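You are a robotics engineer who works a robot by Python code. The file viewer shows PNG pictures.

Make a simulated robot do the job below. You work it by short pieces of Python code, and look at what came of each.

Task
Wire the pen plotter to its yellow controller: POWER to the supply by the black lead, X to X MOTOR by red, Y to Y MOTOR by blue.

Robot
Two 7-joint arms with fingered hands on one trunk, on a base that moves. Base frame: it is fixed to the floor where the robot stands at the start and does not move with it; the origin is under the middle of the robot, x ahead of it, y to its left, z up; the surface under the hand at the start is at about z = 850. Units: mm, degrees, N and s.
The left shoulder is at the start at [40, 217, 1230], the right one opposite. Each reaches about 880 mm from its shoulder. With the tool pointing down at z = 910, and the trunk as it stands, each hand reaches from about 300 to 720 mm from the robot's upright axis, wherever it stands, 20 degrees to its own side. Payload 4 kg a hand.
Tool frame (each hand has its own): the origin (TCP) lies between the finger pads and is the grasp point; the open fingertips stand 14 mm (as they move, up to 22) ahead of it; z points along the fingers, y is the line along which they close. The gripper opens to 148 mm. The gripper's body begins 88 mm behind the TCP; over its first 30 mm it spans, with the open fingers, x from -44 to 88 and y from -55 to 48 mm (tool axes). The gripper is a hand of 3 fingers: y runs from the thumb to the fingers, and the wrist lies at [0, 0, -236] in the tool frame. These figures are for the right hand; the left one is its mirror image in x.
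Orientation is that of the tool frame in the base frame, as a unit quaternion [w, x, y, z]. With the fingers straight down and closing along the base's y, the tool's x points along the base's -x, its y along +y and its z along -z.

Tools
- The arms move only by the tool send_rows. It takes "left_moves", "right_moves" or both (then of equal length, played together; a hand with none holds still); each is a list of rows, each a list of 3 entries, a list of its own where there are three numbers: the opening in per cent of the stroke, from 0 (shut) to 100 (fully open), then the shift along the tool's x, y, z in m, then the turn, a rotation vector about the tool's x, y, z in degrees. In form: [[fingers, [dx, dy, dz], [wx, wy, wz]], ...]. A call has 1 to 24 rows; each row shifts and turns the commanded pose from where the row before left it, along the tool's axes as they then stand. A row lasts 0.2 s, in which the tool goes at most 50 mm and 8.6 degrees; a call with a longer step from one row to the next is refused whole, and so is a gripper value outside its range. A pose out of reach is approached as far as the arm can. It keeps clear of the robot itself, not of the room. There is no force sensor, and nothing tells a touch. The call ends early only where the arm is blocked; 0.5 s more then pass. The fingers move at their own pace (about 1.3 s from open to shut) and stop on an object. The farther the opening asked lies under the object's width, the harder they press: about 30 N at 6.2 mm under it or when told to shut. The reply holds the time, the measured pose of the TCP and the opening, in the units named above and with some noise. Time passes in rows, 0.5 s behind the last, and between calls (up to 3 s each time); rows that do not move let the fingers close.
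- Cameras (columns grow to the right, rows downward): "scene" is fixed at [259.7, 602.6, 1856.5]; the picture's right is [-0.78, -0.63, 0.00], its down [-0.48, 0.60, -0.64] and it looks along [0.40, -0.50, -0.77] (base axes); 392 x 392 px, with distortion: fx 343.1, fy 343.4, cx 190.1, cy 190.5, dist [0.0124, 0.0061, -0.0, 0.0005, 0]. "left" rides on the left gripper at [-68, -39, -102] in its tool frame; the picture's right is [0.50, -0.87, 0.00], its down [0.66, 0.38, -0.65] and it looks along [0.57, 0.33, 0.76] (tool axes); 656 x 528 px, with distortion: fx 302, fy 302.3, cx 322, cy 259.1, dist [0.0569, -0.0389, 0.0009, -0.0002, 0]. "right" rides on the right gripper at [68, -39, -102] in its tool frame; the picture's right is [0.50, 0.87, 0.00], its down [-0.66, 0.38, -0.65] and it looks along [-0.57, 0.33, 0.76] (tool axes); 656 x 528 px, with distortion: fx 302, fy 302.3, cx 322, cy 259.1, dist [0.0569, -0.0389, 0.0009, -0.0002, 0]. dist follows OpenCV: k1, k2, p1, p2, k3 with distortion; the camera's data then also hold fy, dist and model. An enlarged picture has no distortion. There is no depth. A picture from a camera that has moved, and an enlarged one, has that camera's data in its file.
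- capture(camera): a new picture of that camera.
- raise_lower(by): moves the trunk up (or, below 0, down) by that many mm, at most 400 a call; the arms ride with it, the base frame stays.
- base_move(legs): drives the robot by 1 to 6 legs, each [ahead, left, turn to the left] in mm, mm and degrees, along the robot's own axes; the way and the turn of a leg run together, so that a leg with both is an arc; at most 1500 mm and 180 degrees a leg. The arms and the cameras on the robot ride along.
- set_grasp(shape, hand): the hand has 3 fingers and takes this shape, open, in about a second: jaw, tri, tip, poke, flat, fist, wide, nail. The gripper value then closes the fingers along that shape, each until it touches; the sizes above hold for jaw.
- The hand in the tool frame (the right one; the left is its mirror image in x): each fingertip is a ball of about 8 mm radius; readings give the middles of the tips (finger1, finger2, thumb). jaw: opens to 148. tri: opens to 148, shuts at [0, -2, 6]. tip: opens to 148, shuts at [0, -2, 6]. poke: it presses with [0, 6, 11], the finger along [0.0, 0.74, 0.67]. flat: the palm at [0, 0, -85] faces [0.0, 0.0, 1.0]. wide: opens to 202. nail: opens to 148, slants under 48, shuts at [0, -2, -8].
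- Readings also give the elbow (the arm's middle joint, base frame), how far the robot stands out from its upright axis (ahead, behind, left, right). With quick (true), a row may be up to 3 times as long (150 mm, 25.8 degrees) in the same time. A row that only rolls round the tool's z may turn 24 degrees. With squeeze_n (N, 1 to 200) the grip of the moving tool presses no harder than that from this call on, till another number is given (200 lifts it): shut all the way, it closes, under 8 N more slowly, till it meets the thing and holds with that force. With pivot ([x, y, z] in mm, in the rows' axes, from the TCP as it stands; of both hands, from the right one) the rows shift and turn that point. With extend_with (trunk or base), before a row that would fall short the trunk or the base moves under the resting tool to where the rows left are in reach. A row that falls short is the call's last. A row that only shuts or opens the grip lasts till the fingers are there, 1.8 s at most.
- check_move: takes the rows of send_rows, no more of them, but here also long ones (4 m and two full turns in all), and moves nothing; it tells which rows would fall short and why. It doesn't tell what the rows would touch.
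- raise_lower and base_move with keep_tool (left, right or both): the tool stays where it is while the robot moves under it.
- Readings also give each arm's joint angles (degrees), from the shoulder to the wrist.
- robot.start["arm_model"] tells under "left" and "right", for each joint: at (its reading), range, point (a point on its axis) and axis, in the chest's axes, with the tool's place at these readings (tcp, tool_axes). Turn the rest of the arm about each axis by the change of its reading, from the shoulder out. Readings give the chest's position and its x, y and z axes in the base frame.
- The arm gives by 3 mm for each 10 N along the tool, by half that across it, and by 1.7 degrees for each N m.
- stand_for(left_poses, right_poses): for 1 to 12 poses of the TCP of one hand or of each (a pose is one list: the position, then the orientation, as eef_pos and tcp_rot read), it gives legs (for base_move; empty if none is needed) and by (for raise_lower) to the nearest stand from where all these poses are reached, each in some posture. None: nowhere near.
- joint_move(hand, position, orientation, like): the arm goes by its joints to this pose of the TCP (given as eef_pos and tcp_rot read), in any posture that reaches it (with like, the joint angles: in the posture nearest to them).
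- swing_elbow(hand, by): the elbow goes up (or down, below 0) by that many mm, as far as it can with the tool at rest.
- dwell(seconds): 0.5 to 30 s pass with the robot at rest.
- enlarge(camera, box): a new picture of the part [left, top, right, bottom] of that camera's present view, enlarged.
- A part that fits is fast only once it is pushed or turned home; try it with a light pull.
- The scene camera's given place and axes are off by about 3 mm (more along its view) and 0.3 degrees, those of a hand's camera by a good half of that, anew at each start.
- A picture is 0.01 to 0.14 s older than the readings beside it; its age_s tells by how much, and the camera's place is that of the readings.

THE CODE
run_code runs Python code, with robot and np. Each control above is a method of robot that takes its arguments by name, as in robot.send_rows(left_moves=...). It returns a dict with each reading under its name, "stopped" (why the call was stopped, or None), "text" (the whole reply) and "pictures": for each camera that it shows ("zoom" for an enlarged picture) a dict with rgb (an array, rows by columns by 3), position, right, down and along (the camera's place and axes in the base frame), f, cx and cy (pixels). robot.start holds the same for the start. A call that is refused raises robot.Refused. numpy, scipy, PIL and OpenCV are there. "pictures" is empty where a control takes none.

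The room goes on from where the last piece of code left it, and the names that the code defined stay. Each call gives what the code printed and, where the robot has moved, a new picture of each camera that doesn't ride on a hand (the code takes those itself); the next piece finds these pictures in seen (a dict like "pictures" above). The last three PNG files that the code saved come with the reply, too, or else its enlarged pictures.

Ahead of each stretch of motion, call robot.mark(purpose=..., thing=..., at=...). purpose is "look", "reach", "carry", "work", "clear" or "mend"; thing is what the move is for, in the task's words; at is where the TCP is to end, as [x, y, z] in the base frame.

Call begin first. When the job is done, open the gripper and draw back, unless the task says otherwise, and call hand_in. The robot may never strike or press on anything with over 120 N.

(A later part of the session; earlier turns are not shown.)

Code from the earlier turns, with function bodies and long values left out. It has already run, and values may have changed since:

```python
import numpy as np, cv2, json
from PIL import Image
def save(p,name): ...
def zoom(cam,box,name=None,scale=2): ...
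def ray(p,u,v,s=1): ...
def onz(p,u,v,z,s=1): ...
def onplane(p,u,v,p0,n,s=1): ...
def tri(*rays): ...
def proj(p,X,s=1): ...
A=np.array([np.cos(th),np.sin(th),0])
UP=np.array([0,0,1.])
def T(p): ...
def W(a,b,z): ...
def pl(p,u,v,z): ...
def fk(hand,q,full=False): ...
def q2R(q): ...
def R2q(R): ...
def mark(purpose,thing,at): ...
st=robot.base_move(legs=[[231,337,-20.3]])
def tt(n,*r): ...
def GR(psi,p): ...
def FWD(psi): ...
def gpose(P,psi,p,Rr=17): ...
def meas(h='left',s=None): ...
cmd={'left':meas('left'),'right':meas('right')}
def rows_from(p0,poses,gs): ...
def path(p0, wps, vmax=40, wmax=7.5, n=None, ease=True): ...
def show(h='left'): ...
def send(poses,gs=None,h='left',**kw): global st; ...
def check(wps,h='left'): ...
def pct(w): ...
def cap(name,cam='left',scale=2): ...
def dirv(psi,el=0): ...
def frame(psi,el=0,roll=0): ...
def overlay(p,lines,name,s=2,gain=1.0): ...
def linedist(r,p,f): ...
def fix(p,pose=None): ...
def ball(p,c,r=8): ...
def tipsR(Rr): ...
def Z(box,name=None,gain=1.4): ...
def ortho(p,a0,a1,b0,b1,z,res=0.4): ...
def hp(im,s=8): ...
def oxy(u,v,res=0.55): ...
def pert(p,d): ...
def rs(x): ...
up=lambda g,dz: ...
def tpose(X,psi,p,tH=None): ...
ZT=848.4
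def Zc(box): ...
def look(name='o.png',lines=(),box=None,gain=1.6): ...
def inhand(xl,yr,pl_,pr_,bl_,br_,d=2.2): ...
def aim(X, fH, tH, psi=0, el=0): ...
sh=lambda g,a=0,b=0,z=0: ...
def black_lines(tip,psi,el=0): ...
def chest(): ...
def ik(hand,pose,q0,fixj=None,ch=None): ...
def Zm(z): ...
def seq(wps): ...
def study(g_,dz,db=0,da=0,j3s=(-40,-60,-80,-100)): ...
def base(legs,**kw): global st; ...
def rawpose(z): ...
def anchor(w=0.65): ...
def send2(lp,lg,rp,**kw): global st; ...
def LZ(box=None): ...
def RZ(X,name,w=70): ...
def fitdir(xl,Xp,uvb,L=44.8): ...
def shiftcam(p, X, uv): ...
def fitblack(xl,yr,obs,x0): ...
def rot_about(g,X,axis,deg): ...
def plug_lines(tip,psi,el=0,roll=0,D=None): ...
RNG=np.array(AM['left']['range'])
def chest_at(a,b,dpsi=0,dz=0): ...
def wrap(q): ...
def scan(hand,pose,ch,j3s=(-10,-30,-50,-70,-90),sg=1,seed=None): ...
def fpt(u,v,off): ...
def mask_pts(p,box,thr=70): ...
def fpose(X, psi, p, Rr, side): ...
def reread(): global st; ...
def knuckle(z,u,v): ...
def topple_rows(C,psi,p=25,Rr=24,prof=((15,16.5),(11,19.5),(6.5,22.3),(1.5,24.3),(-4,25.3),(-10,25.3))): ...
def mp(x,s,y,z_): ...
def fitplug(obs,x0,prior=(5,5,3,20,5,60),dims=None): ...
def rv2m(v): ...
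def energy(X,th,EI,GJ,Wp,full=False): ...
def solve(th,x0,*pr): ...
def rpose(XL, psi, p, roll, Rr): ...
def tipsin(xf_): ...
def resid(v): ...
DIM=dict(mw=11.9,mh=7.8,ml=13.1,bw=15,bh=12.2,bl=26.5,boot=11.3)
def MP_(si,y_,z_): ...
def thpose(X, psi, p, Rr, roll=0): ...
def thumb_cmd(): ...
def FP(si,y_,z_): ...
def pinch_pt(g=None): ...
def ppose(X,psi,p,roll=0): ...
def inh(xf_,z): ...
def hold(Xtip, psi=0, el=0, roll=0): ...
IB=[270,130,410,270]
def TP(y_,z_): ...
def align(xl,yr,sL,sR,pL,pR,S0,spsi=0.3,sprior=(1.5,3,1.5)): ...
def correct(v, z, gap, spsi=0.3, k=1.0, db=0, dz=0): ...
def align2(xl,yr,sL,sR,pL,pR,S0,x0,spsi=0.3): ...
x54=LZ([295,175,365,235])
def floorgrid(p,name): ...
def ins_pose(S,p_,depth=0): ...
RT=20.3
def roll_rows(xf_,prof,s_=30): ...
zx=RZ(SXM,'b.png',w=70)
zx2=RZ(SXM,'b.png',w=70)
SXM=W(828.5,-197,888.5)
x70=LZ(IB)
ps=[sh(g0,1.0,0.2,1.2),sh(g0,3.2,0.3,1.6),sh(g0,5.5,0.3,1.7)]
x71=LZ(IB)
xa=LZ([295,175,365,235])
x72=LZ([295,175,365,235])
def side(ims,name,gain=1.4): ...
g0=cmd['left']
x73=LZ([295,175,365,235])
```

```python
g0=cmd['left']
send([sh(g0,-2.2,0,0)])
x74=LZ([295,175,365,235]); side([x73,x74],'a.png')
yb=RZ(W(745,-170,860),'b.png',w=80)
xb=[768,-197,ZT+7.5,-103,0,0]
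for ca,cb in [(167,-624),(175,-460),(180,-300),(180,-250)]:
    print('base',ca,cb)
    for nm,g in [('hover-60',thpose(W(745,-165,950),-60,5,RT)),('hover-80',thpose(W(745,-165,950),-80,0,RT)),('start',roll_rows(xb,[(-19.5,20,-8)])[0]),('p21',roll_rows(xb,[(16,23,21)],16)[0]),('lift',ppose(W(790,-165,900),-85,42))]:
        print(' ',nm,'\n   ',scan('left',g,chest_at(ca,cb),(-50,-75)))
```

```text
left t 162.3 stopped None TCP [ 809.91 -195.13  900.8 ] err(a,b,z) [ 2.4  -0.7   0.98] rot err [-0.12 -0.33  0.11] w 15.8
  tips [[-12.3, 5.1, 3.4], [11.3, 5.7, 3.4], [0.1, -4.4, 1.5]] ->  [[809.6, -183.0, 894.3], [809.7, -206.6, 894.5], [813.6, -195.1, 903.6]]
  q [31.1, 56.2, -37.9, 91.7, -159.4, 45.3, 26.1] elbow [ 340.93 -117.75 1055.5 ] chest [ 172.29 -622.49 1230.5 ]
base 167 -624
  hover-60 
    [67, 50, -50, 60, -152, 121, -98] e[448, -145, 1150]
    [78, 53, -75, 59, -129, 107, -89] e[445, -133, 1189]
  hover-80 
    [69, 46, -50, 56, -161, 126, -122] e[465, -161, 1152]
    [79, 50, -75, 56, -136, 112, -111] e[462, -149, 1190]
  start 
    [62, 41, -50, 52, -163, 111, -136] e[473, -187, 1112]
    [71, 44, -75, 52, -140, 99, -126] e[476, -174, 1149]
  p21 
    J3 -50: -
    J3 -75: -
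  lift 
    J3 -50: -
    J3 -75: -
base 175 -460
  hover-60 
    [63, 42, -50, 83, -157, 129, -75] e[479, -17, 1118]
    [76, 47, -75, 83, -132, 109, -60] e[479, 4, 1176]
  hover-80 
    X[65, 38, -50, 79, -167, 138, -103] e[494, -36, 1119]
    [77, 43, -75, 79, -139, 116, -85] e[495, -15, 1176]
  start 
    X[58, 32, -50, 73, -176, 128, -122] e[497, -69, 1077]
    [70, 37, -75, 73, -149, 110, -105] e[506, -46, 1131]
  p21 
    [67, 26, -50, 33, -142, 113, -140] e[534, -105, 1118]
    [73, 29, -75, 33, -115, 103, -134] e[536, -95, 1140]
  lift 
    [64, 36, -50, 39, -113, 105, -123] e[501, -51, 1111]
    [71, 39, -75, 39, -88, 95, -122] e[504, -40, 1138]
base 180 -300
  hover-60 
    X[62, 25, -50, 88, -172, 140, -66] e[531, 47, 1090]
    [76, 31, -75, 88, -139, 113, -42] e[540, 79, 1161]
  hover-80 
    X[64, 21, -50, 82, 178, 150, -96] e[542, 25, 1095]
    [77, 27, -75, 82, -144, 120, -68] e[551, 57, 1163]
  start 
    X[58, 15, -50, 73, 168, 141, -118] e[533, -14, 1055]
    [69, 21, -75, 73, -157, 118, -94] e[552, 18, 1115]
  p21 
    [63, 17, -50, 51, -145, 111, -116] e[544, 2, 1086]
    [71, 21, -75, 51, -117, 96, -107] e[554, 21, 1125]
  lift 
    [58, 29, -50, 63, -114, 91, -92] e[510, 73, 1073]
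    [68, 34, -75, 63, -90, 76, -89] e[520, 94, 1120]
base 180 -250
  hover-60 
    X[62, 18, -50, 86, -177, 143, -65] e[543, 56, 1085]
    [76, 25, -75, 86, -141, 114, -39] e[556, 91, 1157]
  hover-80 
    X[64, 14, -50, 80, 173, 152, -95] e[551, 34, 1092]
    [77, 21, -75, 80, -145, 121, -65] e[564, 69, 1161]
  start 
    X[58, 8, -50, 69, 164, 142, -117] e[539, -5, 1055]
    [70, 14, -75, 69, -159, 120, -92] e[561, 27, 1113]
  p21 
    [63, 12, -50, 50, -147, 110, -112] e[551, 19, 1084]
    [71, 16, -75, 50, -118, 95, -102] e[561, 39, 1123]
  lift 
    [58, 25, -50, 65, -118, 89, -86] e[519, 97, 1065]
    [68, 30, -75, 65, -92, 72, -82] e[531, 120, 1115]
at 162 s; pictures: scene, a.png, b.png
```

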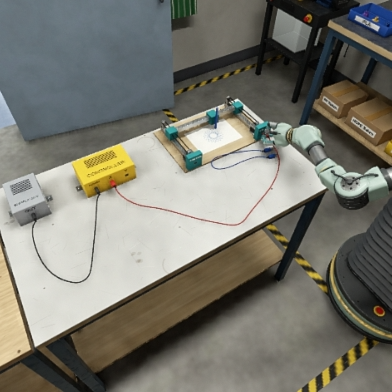

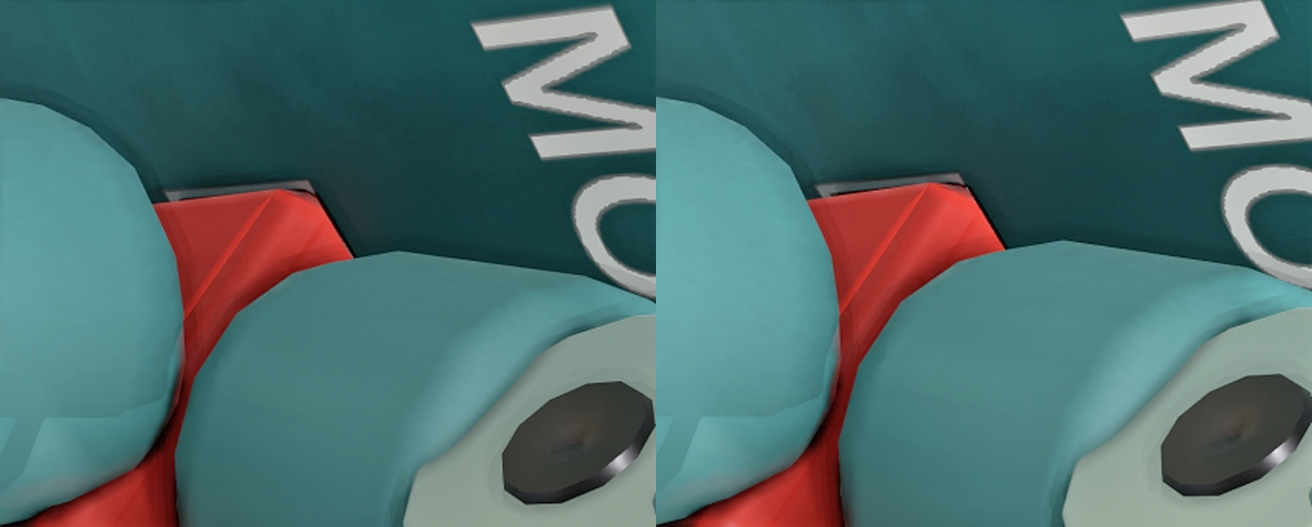

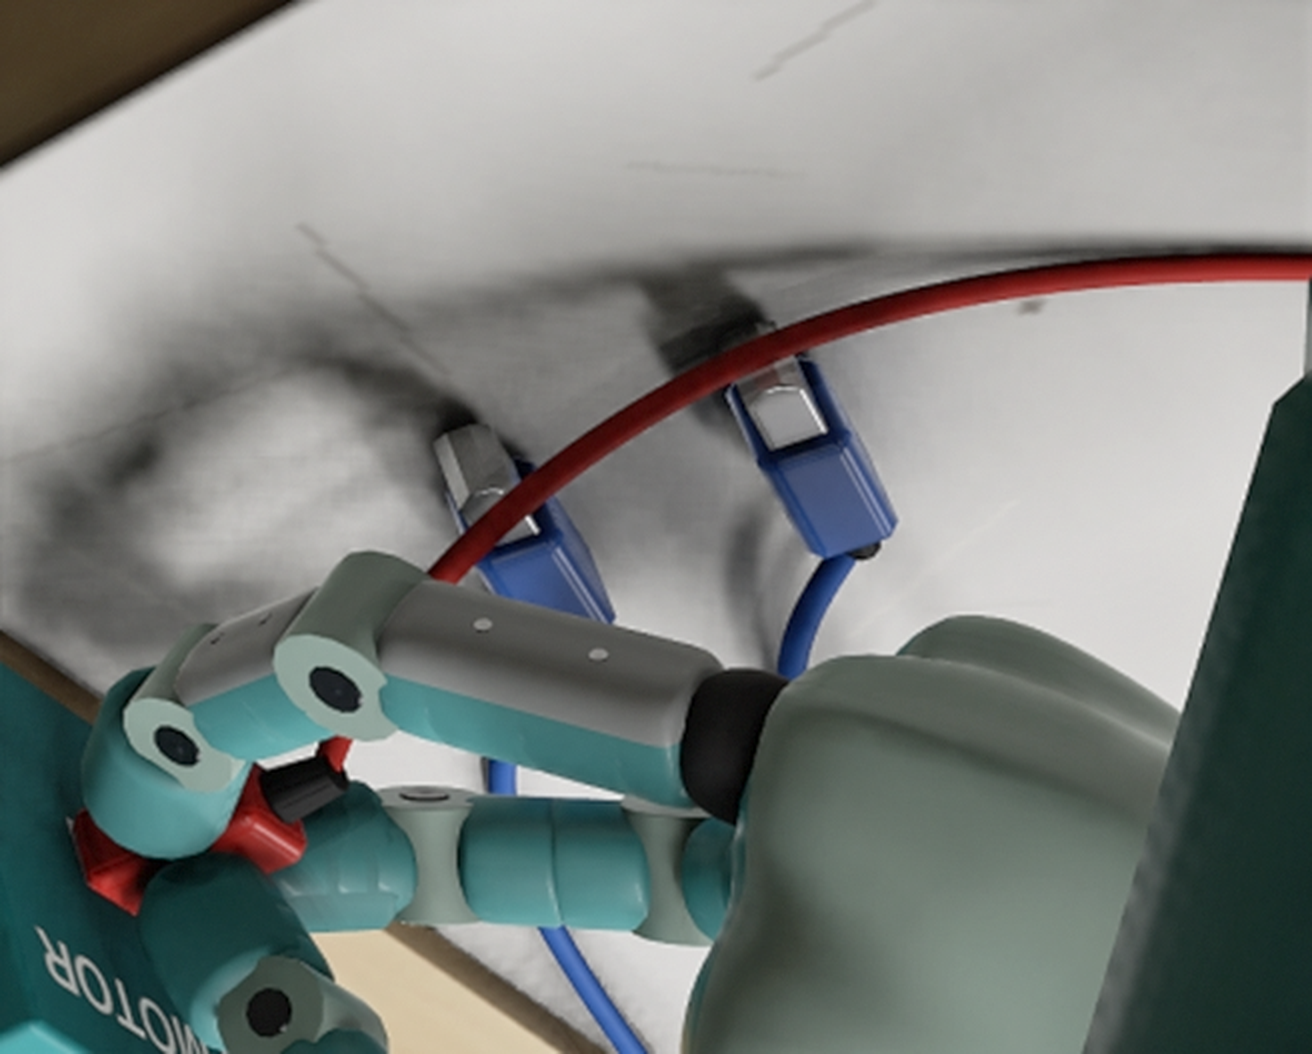

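```python
print(RNG.T)
tt('pulley top',ray(zx,437,940,2),ray(zx2,418,858,2))
for uv in [(570,707),(955,950)]: print('block top',T(onplane(zx,*uv,W(831.3,0,0),A,2)))
print('near plug: junction top',T(onz(yb,802,441,ZT+13.4,2)),'rear top',T(onz(yb,857,540,ZT+15,2)),'far junction',T(onz(yb,517,542,ZT+13.4,2)))
g0=cmd['left']
rel=[sh(g0,1,0,0),sh(g0,-6,0,7),sh(g0,-20,0,24)]
gA=thpose(W(768,-187,955),-15,42,RT); gB=thpose(W(748,-172,962),-55,18,RT); gHov=thpose(W(746,-160,ZT+85),-100,-4,RT)
ps=rel+path(rel[-1],[gA,gB,gHov],vmax=36,wmax=7.5,ease=False); print(len(ps))
r=check(ps)
for cb in (-624,-500,-380):
    print(cb,'\n   ',scan('left',gHov,chest_at(178,cb),(-50,-65,-80)))
```

```text
[[ -66.  -23. -147.    2. -164. -164. -172.]
 [ 170.  147.  147.  144.  164.  164.  172.]]
pulley top [ 877.98 -194.24  912.55] [0.54, 0.54]
block top [ 831.3  -226.61  925.27]
block top [ 831.3  -164.42  924.24]
near plug: junction top [ 720.6  -177.04  861.8 ] rear top [ 726.02 -153.16  863.4 ] far junction [ 760.1  -185.24  861.8 ]
19
every row is in reach
left fingertips at the last pose, as now bent (base frame): [[667.0, -394.0, 939.0], [646.0, -382.0, 939.0], [651.0, -397.0, 941.0]]
-624 
    [66, 47, -50, 60, -163, 124, -138] e[469, -158, 1140]
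    [72, 50, -65, 60, -148, 115, -131] e[467, -148, 1165]
    [79, 51, -80, 60, -135, 107, -125] e[468, -144, 1189]
-500 
    X[63, 40, -50, 76, -170, 134, -126] e[489, -66, 1117]
    [71, 44, -65, 76, -152, 122, -115] e[489, -52, 1149]
    [79, 45, -80, 76, -138, 111, -106] e[490, -45, 1181]
-380 
    X[63, 29, -50, 81, 179, 145, -121] e[522, -11, 1097]
    [70, 33, -65, 81, -159, 129, -104] e[525, 9, 1134]
    [78, 35, -80, 81, -142, 115, -93] e[529, 19, 1173]
at 162 s; pictures: scene
```

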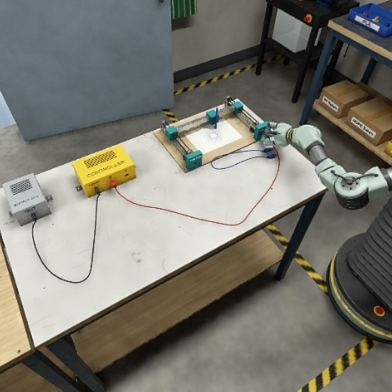

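```python
mark('clear','red lead at X MOTOR',rel[-1][0])
send(ps[:3]+ps[3:],[pct(20)]+[pct(25)]*(len(ps)-1),squeeze_n=8)
anchor()
x75=cap('a.png','left'); x75z=LZ([200,100,420,290]); overlay(x75z,[],'b.png',gain=1.2)
y75=RZ(W(770,-185,870),'c.png',w=70)
```

```text
left t 166.7 stopped None TCP [ 750.88 -141.11  943.3 ] err(a,b,z) [ 1.44 -0.64  2.5 ] rot err [-0.29 -0.25  0.23] w 25.0
  tips [[-18.3, 10.5, 5.3], [18.0, 9.8, 6.1], [-0.3, -20.5, 5.6]] ->  [[770.8, -133.6, 938.8], [734.9, -128.0, 937.8], [747.8, -161.0, 936.4]]
  q [83.0, 50.7, -86.2, 58.4, -129.2, 103.5, -123.8] elbow [ 462.85 -146.66 1200.9 ] chest [ 171.53 -624.47 1228.9 ]
at 167 s; pictures: scene, a.png, b.png, c.png
```

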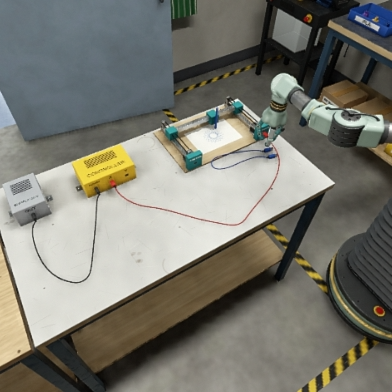

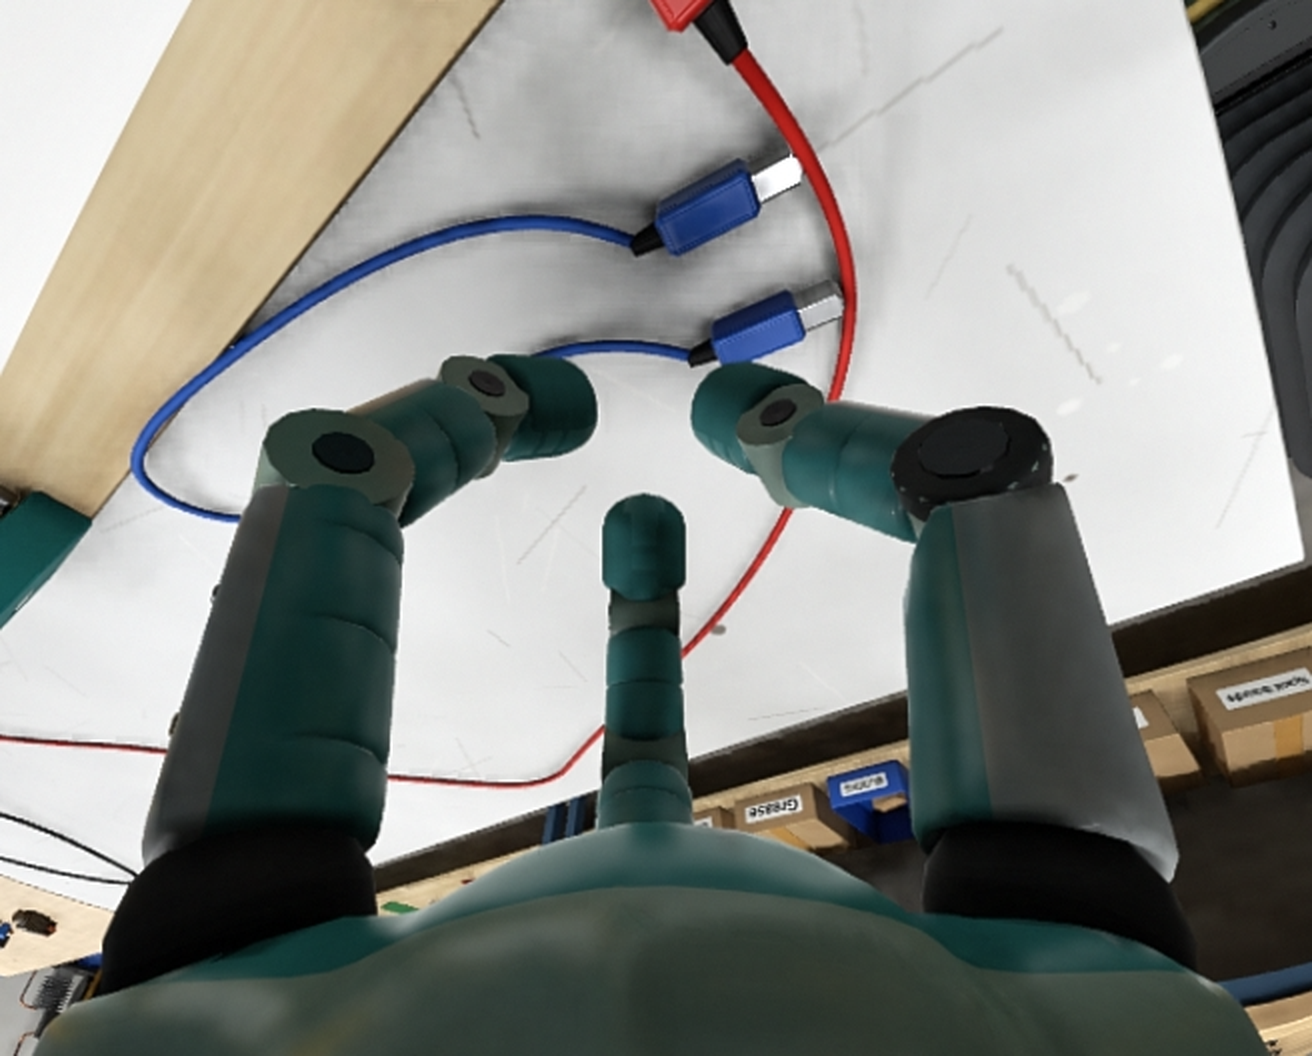

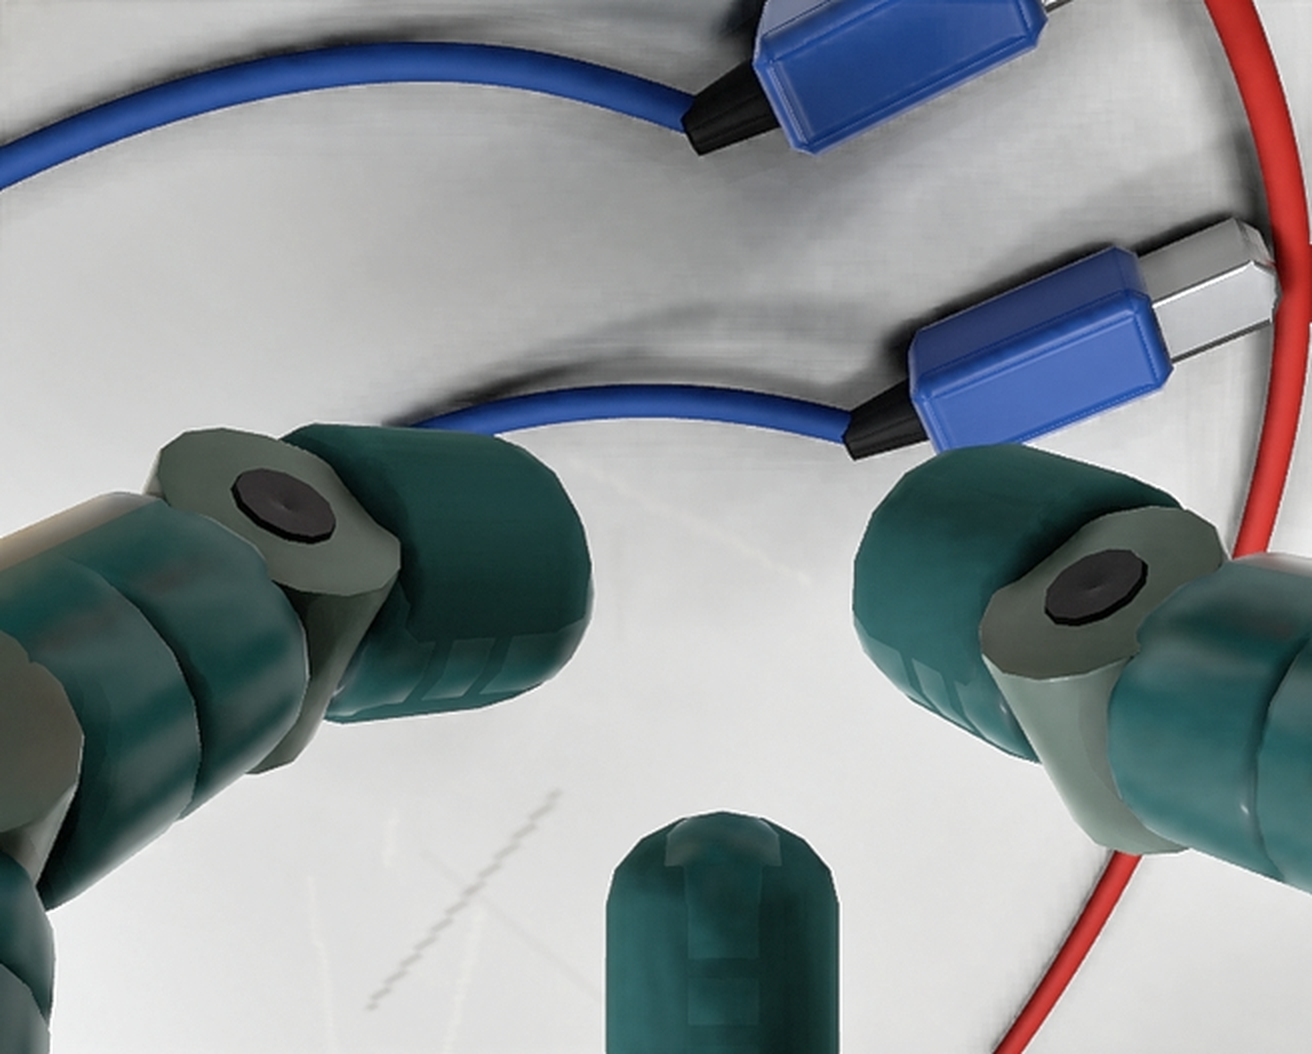

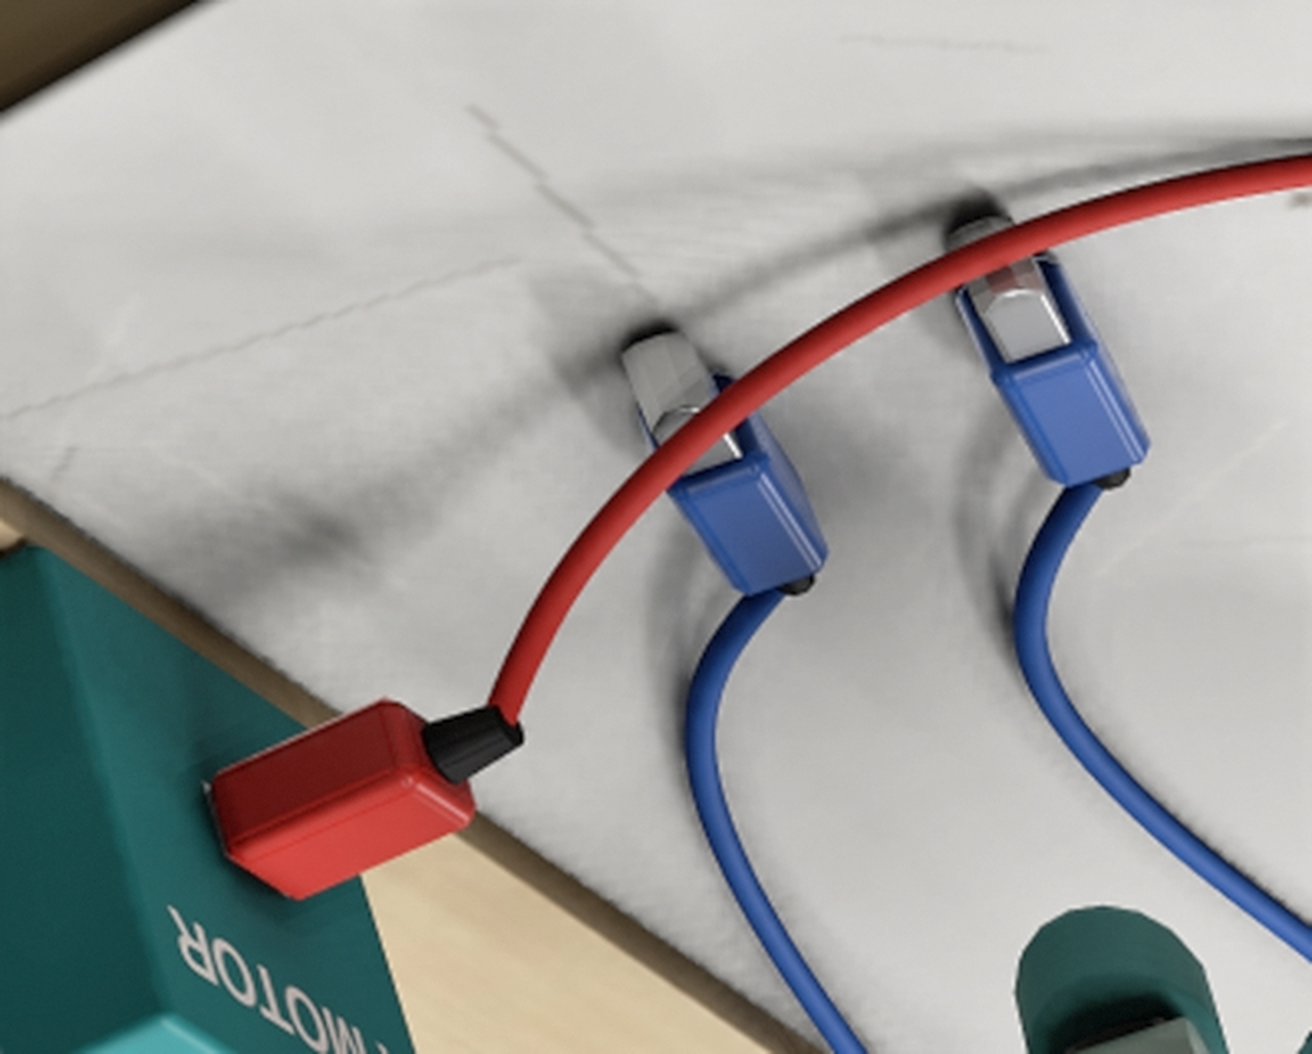

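```python
mark('reach','blue lead, far plug',cmd['left'][0])
base([[10,245,-0.2]],keep_tool='left')
print(st['text'][:300])
BB=[280,50,440,200]
x76=LZ(BB); overlay(x76,[],'a.png',gain=1.2)
y76=RZ(W(770,-185,870),'b.png',w=90)
```

```text
stopped None base [ 176.25 -380.96    0.  ] -21.3
left t 172.3 stopped None TCP [ 751.7  -146.46  943.3 ] err(a,b,z) [0. 0. 0.] rot err [0. 0. 0.] w 25.0
  tips [[-18.3, 10.5, 5.3], [18.0, 9.8, 6.1], [-0.3, -20.5, 5.6]] ->  [[771.7, -139.1, 938.8], [735.8, -133.3, 937.8], [748.5, -166.3, 936.4]]
  q [80.8, 36.6, -84.0, 83.5, -137.2, 111.6, -89.3] elbow [ 530.65   24.19 1190.9 ] chest [ 183.69 -382.03 1233.9 ]
time_s: 172.3
left_eef_pos: [653.5, -399.3, 943.3]
left_tcp_rot: [0.011, 0.264, 0.964, 0.031]
left_width: 25.0
left_shape: jaw
left_fingertips: [[-18.3, 10.5, 5.3], [18.0, 9.8, 6.1], [-0.3, -20.5, 5.6]]
left_joint angles: [80.8, 36.6, -84.0, 83.5, -137.2, 111.6, -89.3]
left_elbow: [505.8, -162.3, 11
at 172 s; pictures: scene, a.png, b.png
```

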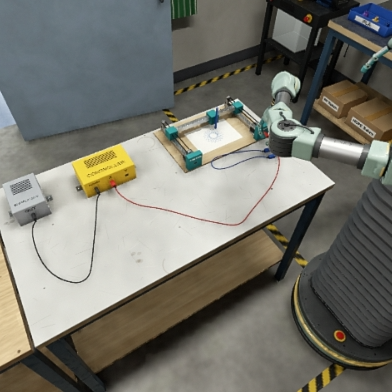

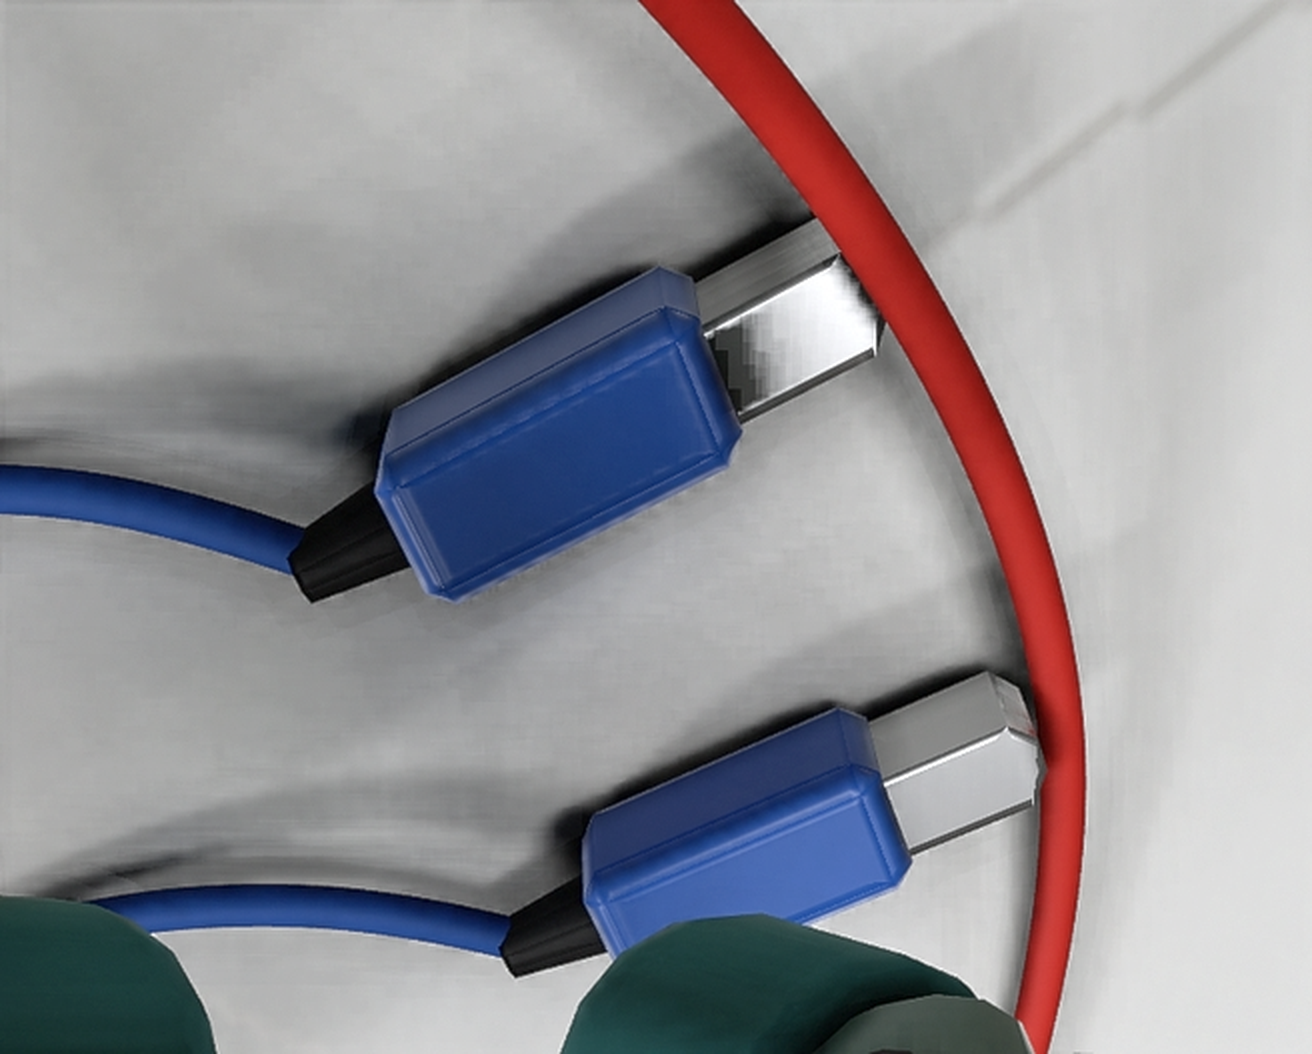

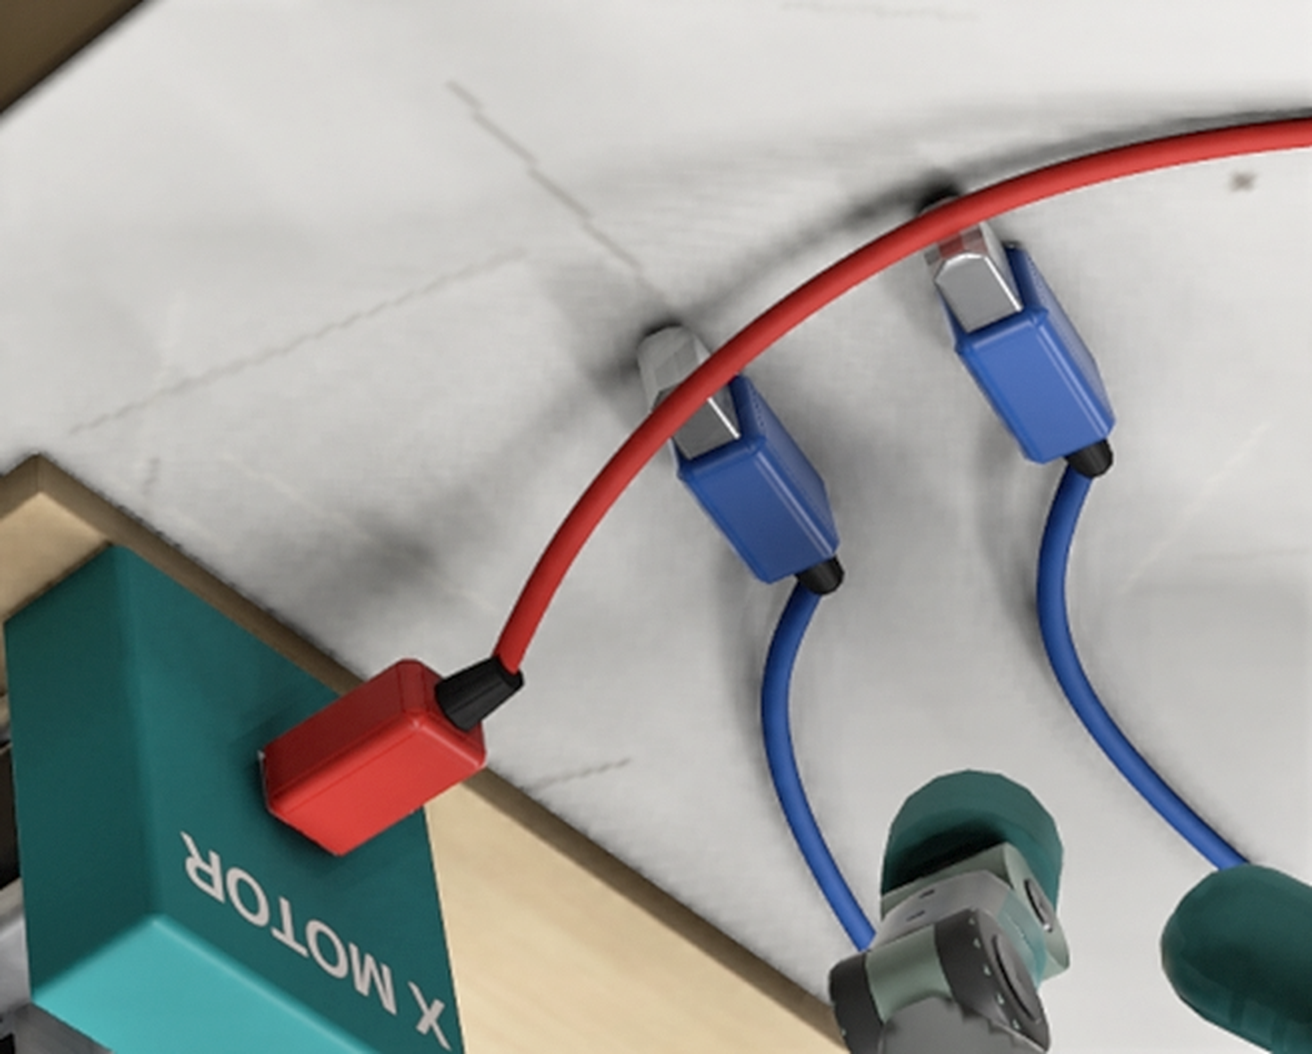

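```python
ob=[(x76,(838,256),MP_(0,1,1)),(x76,(878,353),MP_(0,-1,1)),(x76,(703,334),MP_(1,1,1)),(x76,(741,421),MP_(1,-1,1)),(x76,(301,580),MP_(2,0,0))]
xfar=fitplug(ob,[758,-197,ZT+7.5,-103,0,0],prior=(8,8,0.2,20,0.3,1))
ob=[(x76,(1006,729),MP_(0,1,1)),(x76,(1033,803),MP_(0,-1,1)),(x76,(989,671),MP_(0,1,-1)),(x76,(884,782),MP_(1,1,1)),(x76,(911,852),MP_(1,-1,1)),(x76,(508,963),MP_(2,0,0))]
xnear=fitplug(ob,[718,-190,ZT+7.5,-103,0,0],prior=(8,8,0.2,20,0.3,1))
DS=dict(DIM,mw=7.7,mh=11.8,bw=12.2,bh=15)
overlay(x76,plug_lines(W(*xfar[:3]),*xfar[3:],D=DS)+plug_lines(W(*xnear[:3]),*xnear[3:],D=DS),'a.png',gain=1.2)
l=np.cross(UP,FWD(xfar[3])); print('near tip in far frame: left',(W(*xnear[:3])-W(*xfar[:3]))@l,'fwd',(W(*xnear[:3])-W(*xfar[:3]))@FWD(xfar[3]))
# red cord: cross the left-camera rays with the right camera's trace
trace=[(508,668),(540,580),(590,500),(660,420),(730,360),(810,298),(900,247),(980,207),(1070,173),(1180,147),(1300,133)]
trace=np.array(trace,float); tt_=np.linspace(0,len(trace)-1,400); TR=np.c_[np.interp(tt_,range(len(trace)),trace[:,0]),np.interp(tt_,range(len(trace)),trace[:,1])]
y76c=pert(y76,np.r_[0,0,0,0,0,0.])
print('check: far boot by both',T(tri(ray(x76,301,580,2),ray(y76,826,580,2))[0]), T(mp(xfar,51,0,0)))
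for uv in [(690,0),(800,140),(900,290),(990,470),(1050,660),(1062,800)]:
    r1=ray(x76,*uv,2); best=min(((tri(r1,ray(y76,u,v_,2))) for u,v_ in TR),key=lambda t:t[1][0]); print(T(best[0]),best[1])
```

```text
fit [ 759.  -196.1  855.9 -101.7   -0.     0.4] res px [ 1. -1. -2.  2. -1. -4.  0.  4.  2. -0.]
fit [ 719.6 -187.6  855.9 -101.8   -0.    -0.1] res px [ 0. -2.  1.  0. -3. -0. -1.  0.  2.  4.  2. -3.]
near tip in far frame: left -40.29155788362925 fwd -0.3273874073444069
check: far boot by both [ 769.12 -145.41  852.21] [ 769.35 -146.14  855.94]
[ 785.29 -196.04  876.32] [0.01, 0.01]
[ 772.42 -196.76  867.49] [0.0, 0.0]
[ 758.44 -196.89  862.34] [0.03, 0.03]
[ 741.56 -195.41  858.22] [0.0, 0.0]
[ 723.37 -191.39  854.68] [0.05, 0.05]
[ 709.69 -185.63  851.55] [0.04, 0.04]
at 172 s; pictures: a.png
```

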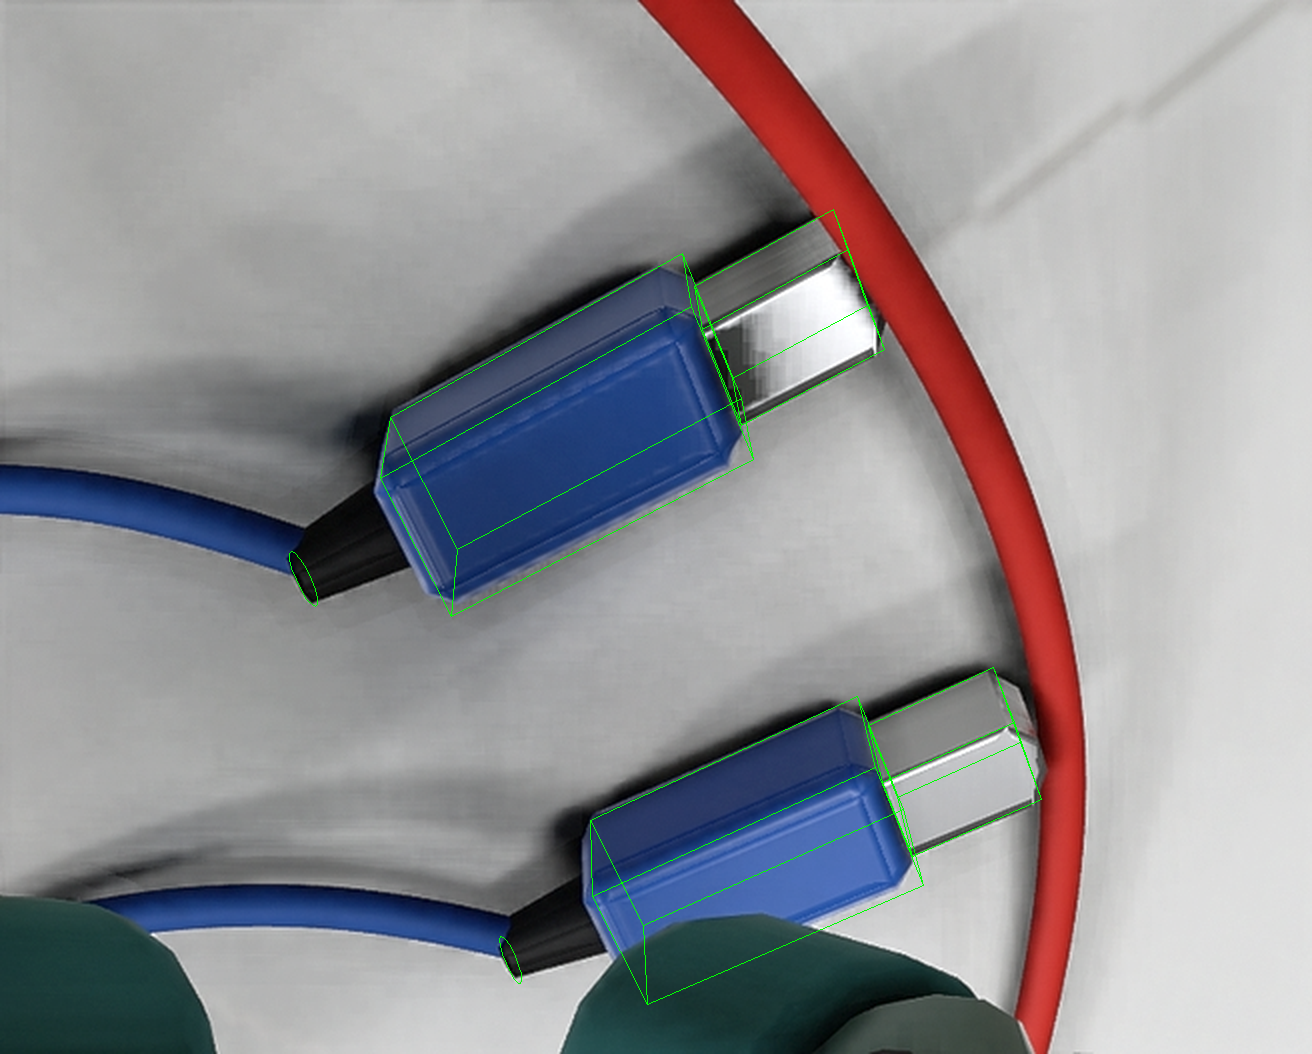

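```python
p=x75; print({k:(type(v)) for k,v in p.items()})
Pm,Rm=x75z['cmd']; pf=fix(p,(Pm,Rm))
for w_ in (10,11.5):
    for uv in [(778,411),(965,452)]:
        X=onplane(pf,*uv,Pm+Rm@np.array([-w_,0,0]),Rm[:,0],2); print('thumb cap',w_,(Rm.T@(X-Pm)).round(1))
    n=np.array([-0.5,-0.866,0])
    for uv in [(487,382),(343,452)]:
        X=onplane(pf,*uv,Pm+Rm@(n*w_),Rm@n,2); print('left finger cap',w_,(Rm.T@(X-Pm)).round(1))
print('block left edge',T(onplane(y76,*(424,808),W(831.3,0,0),A,2)),'socket',T(onplane(y76,*(285,800),W(831.3,0,0),A,2)))
print(T(onplane(x70,60,188,W(831.3,0,0),A,2)), T(onplane(x71,845,42,W(831.3,0,0),A,2)))
```

```text
{'position': <class 'numpy.ndarray'>, 'right': <class 'numpy.ndarray'>, 'down': <class 'numpy.ndarray'>, 'along': <class 'numpy.ndarray'>, 'f': <class 'float'>, 'cx': <class 'float'>, 'cy': <class 'float'>, 'fy': <class 'float'>, 'dist': <class 'numpy.ndarray'>, 'model': <class 'str'>, 'age_s': <class 'float'>, 'rgb': <class 'numpy.ndarray'>}
thumb cap 10 [-10.  -32.  -12.4]
thumb cap 10 [-10.  -51.9 -39. ]
left finger cap 10 [-37.2   9.9  -7.2]
left finger cap 10 [-48.4  16.4 -37.6]
thumb cap 11.5 [-11.5 -32.2 -14.7]
thumb cap 11.5 [-11.5 -51.6 -40.6]
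left finger cap 11.5 [-38.    8.7  -9.6]
left finger cap 11.5 [-48.9  14.9 -39.3]
block left edge [ 831.3  -163.36  865.14] socket [ 831.3  -196.02  883.45]
[ 831.3  -162.63  860.76] [ 831.3  -162.23  925.92]
at 172 s; pictures: none, as the robot has not moved
```

```python
rr=[robot.capture(camera='left') for i in range(3)]
print([r.get('left_eef_pos') for r in rr])
prof=[(-19.5,62,-5),(-19.5,44,-6),(-19.5,30,-7),(-18.5,20,-8),(-15,17,-8),(-11,21,-7),(-6.5,25,-5),(-2,28,-3),(1.5,29,-1)]
ps=roll_rows(xfar,prof)
ps2=roll_rows(xfar,[(5.5,28.5,0),(9.5,27.2,2),(13.5,25.2,4),(17,23.3,6)])+roll_rows(xfar,[(18,23,13)],23)+roll_rows(xfar,[(19,22,21)],15)+[ppose(W(783,-165,870),-101,28),ppose(W(785,-150,890),-96,35)]
r=check(ps+ps2)
```

```text
[None, None, None]
every row is in reach
left fingertips at the last pose, as now bent (base frame): [[700.0, -420.0, 887.0], [668.0, -404.0, 887.0], [673.0, -434.0, 904.0]]
at 172 s; pictures: scene
```

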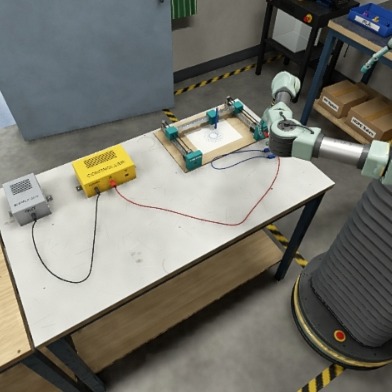

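```python
mark('reach','blue lead, far plug',ps[3][0])
send([ps[0],ps[1],roll_rows(xfar,[(-19.5,34,-7)])[0]])
x77=LZ([255,65,455,245]); overlay(x77,[],'a.png',gain=1.3)
y77=RZ(W(765,-175,865),'b.png',w=80)
```

```text
left t 173.6 stopped None TCP [ 750.42 -144.17  891.4 ] err(a,b,z) [ 0.48 -0.43  0.57] rot err [ 0.16 -0.11 -0.13] w 25.0
  tips [[-18.3, 10.5, 5.3], [18.0, 9.8, 6.1], [-0.3, -20.5, 5.6]] ->  [[770.6, -137.1, 887.5], [735.0, -130.2, 886.5], [746.7, -163.5, 883.3]]
  q [76.4, 34.9, -86.5, 82.0, -140.4, 106.9, -87.3] elbow [ 534.21   10.89 1162.  ] chest [ 183.68 -381.72 1233.9 ]
at 174 s; pictures: scene, a.png, b.png
```

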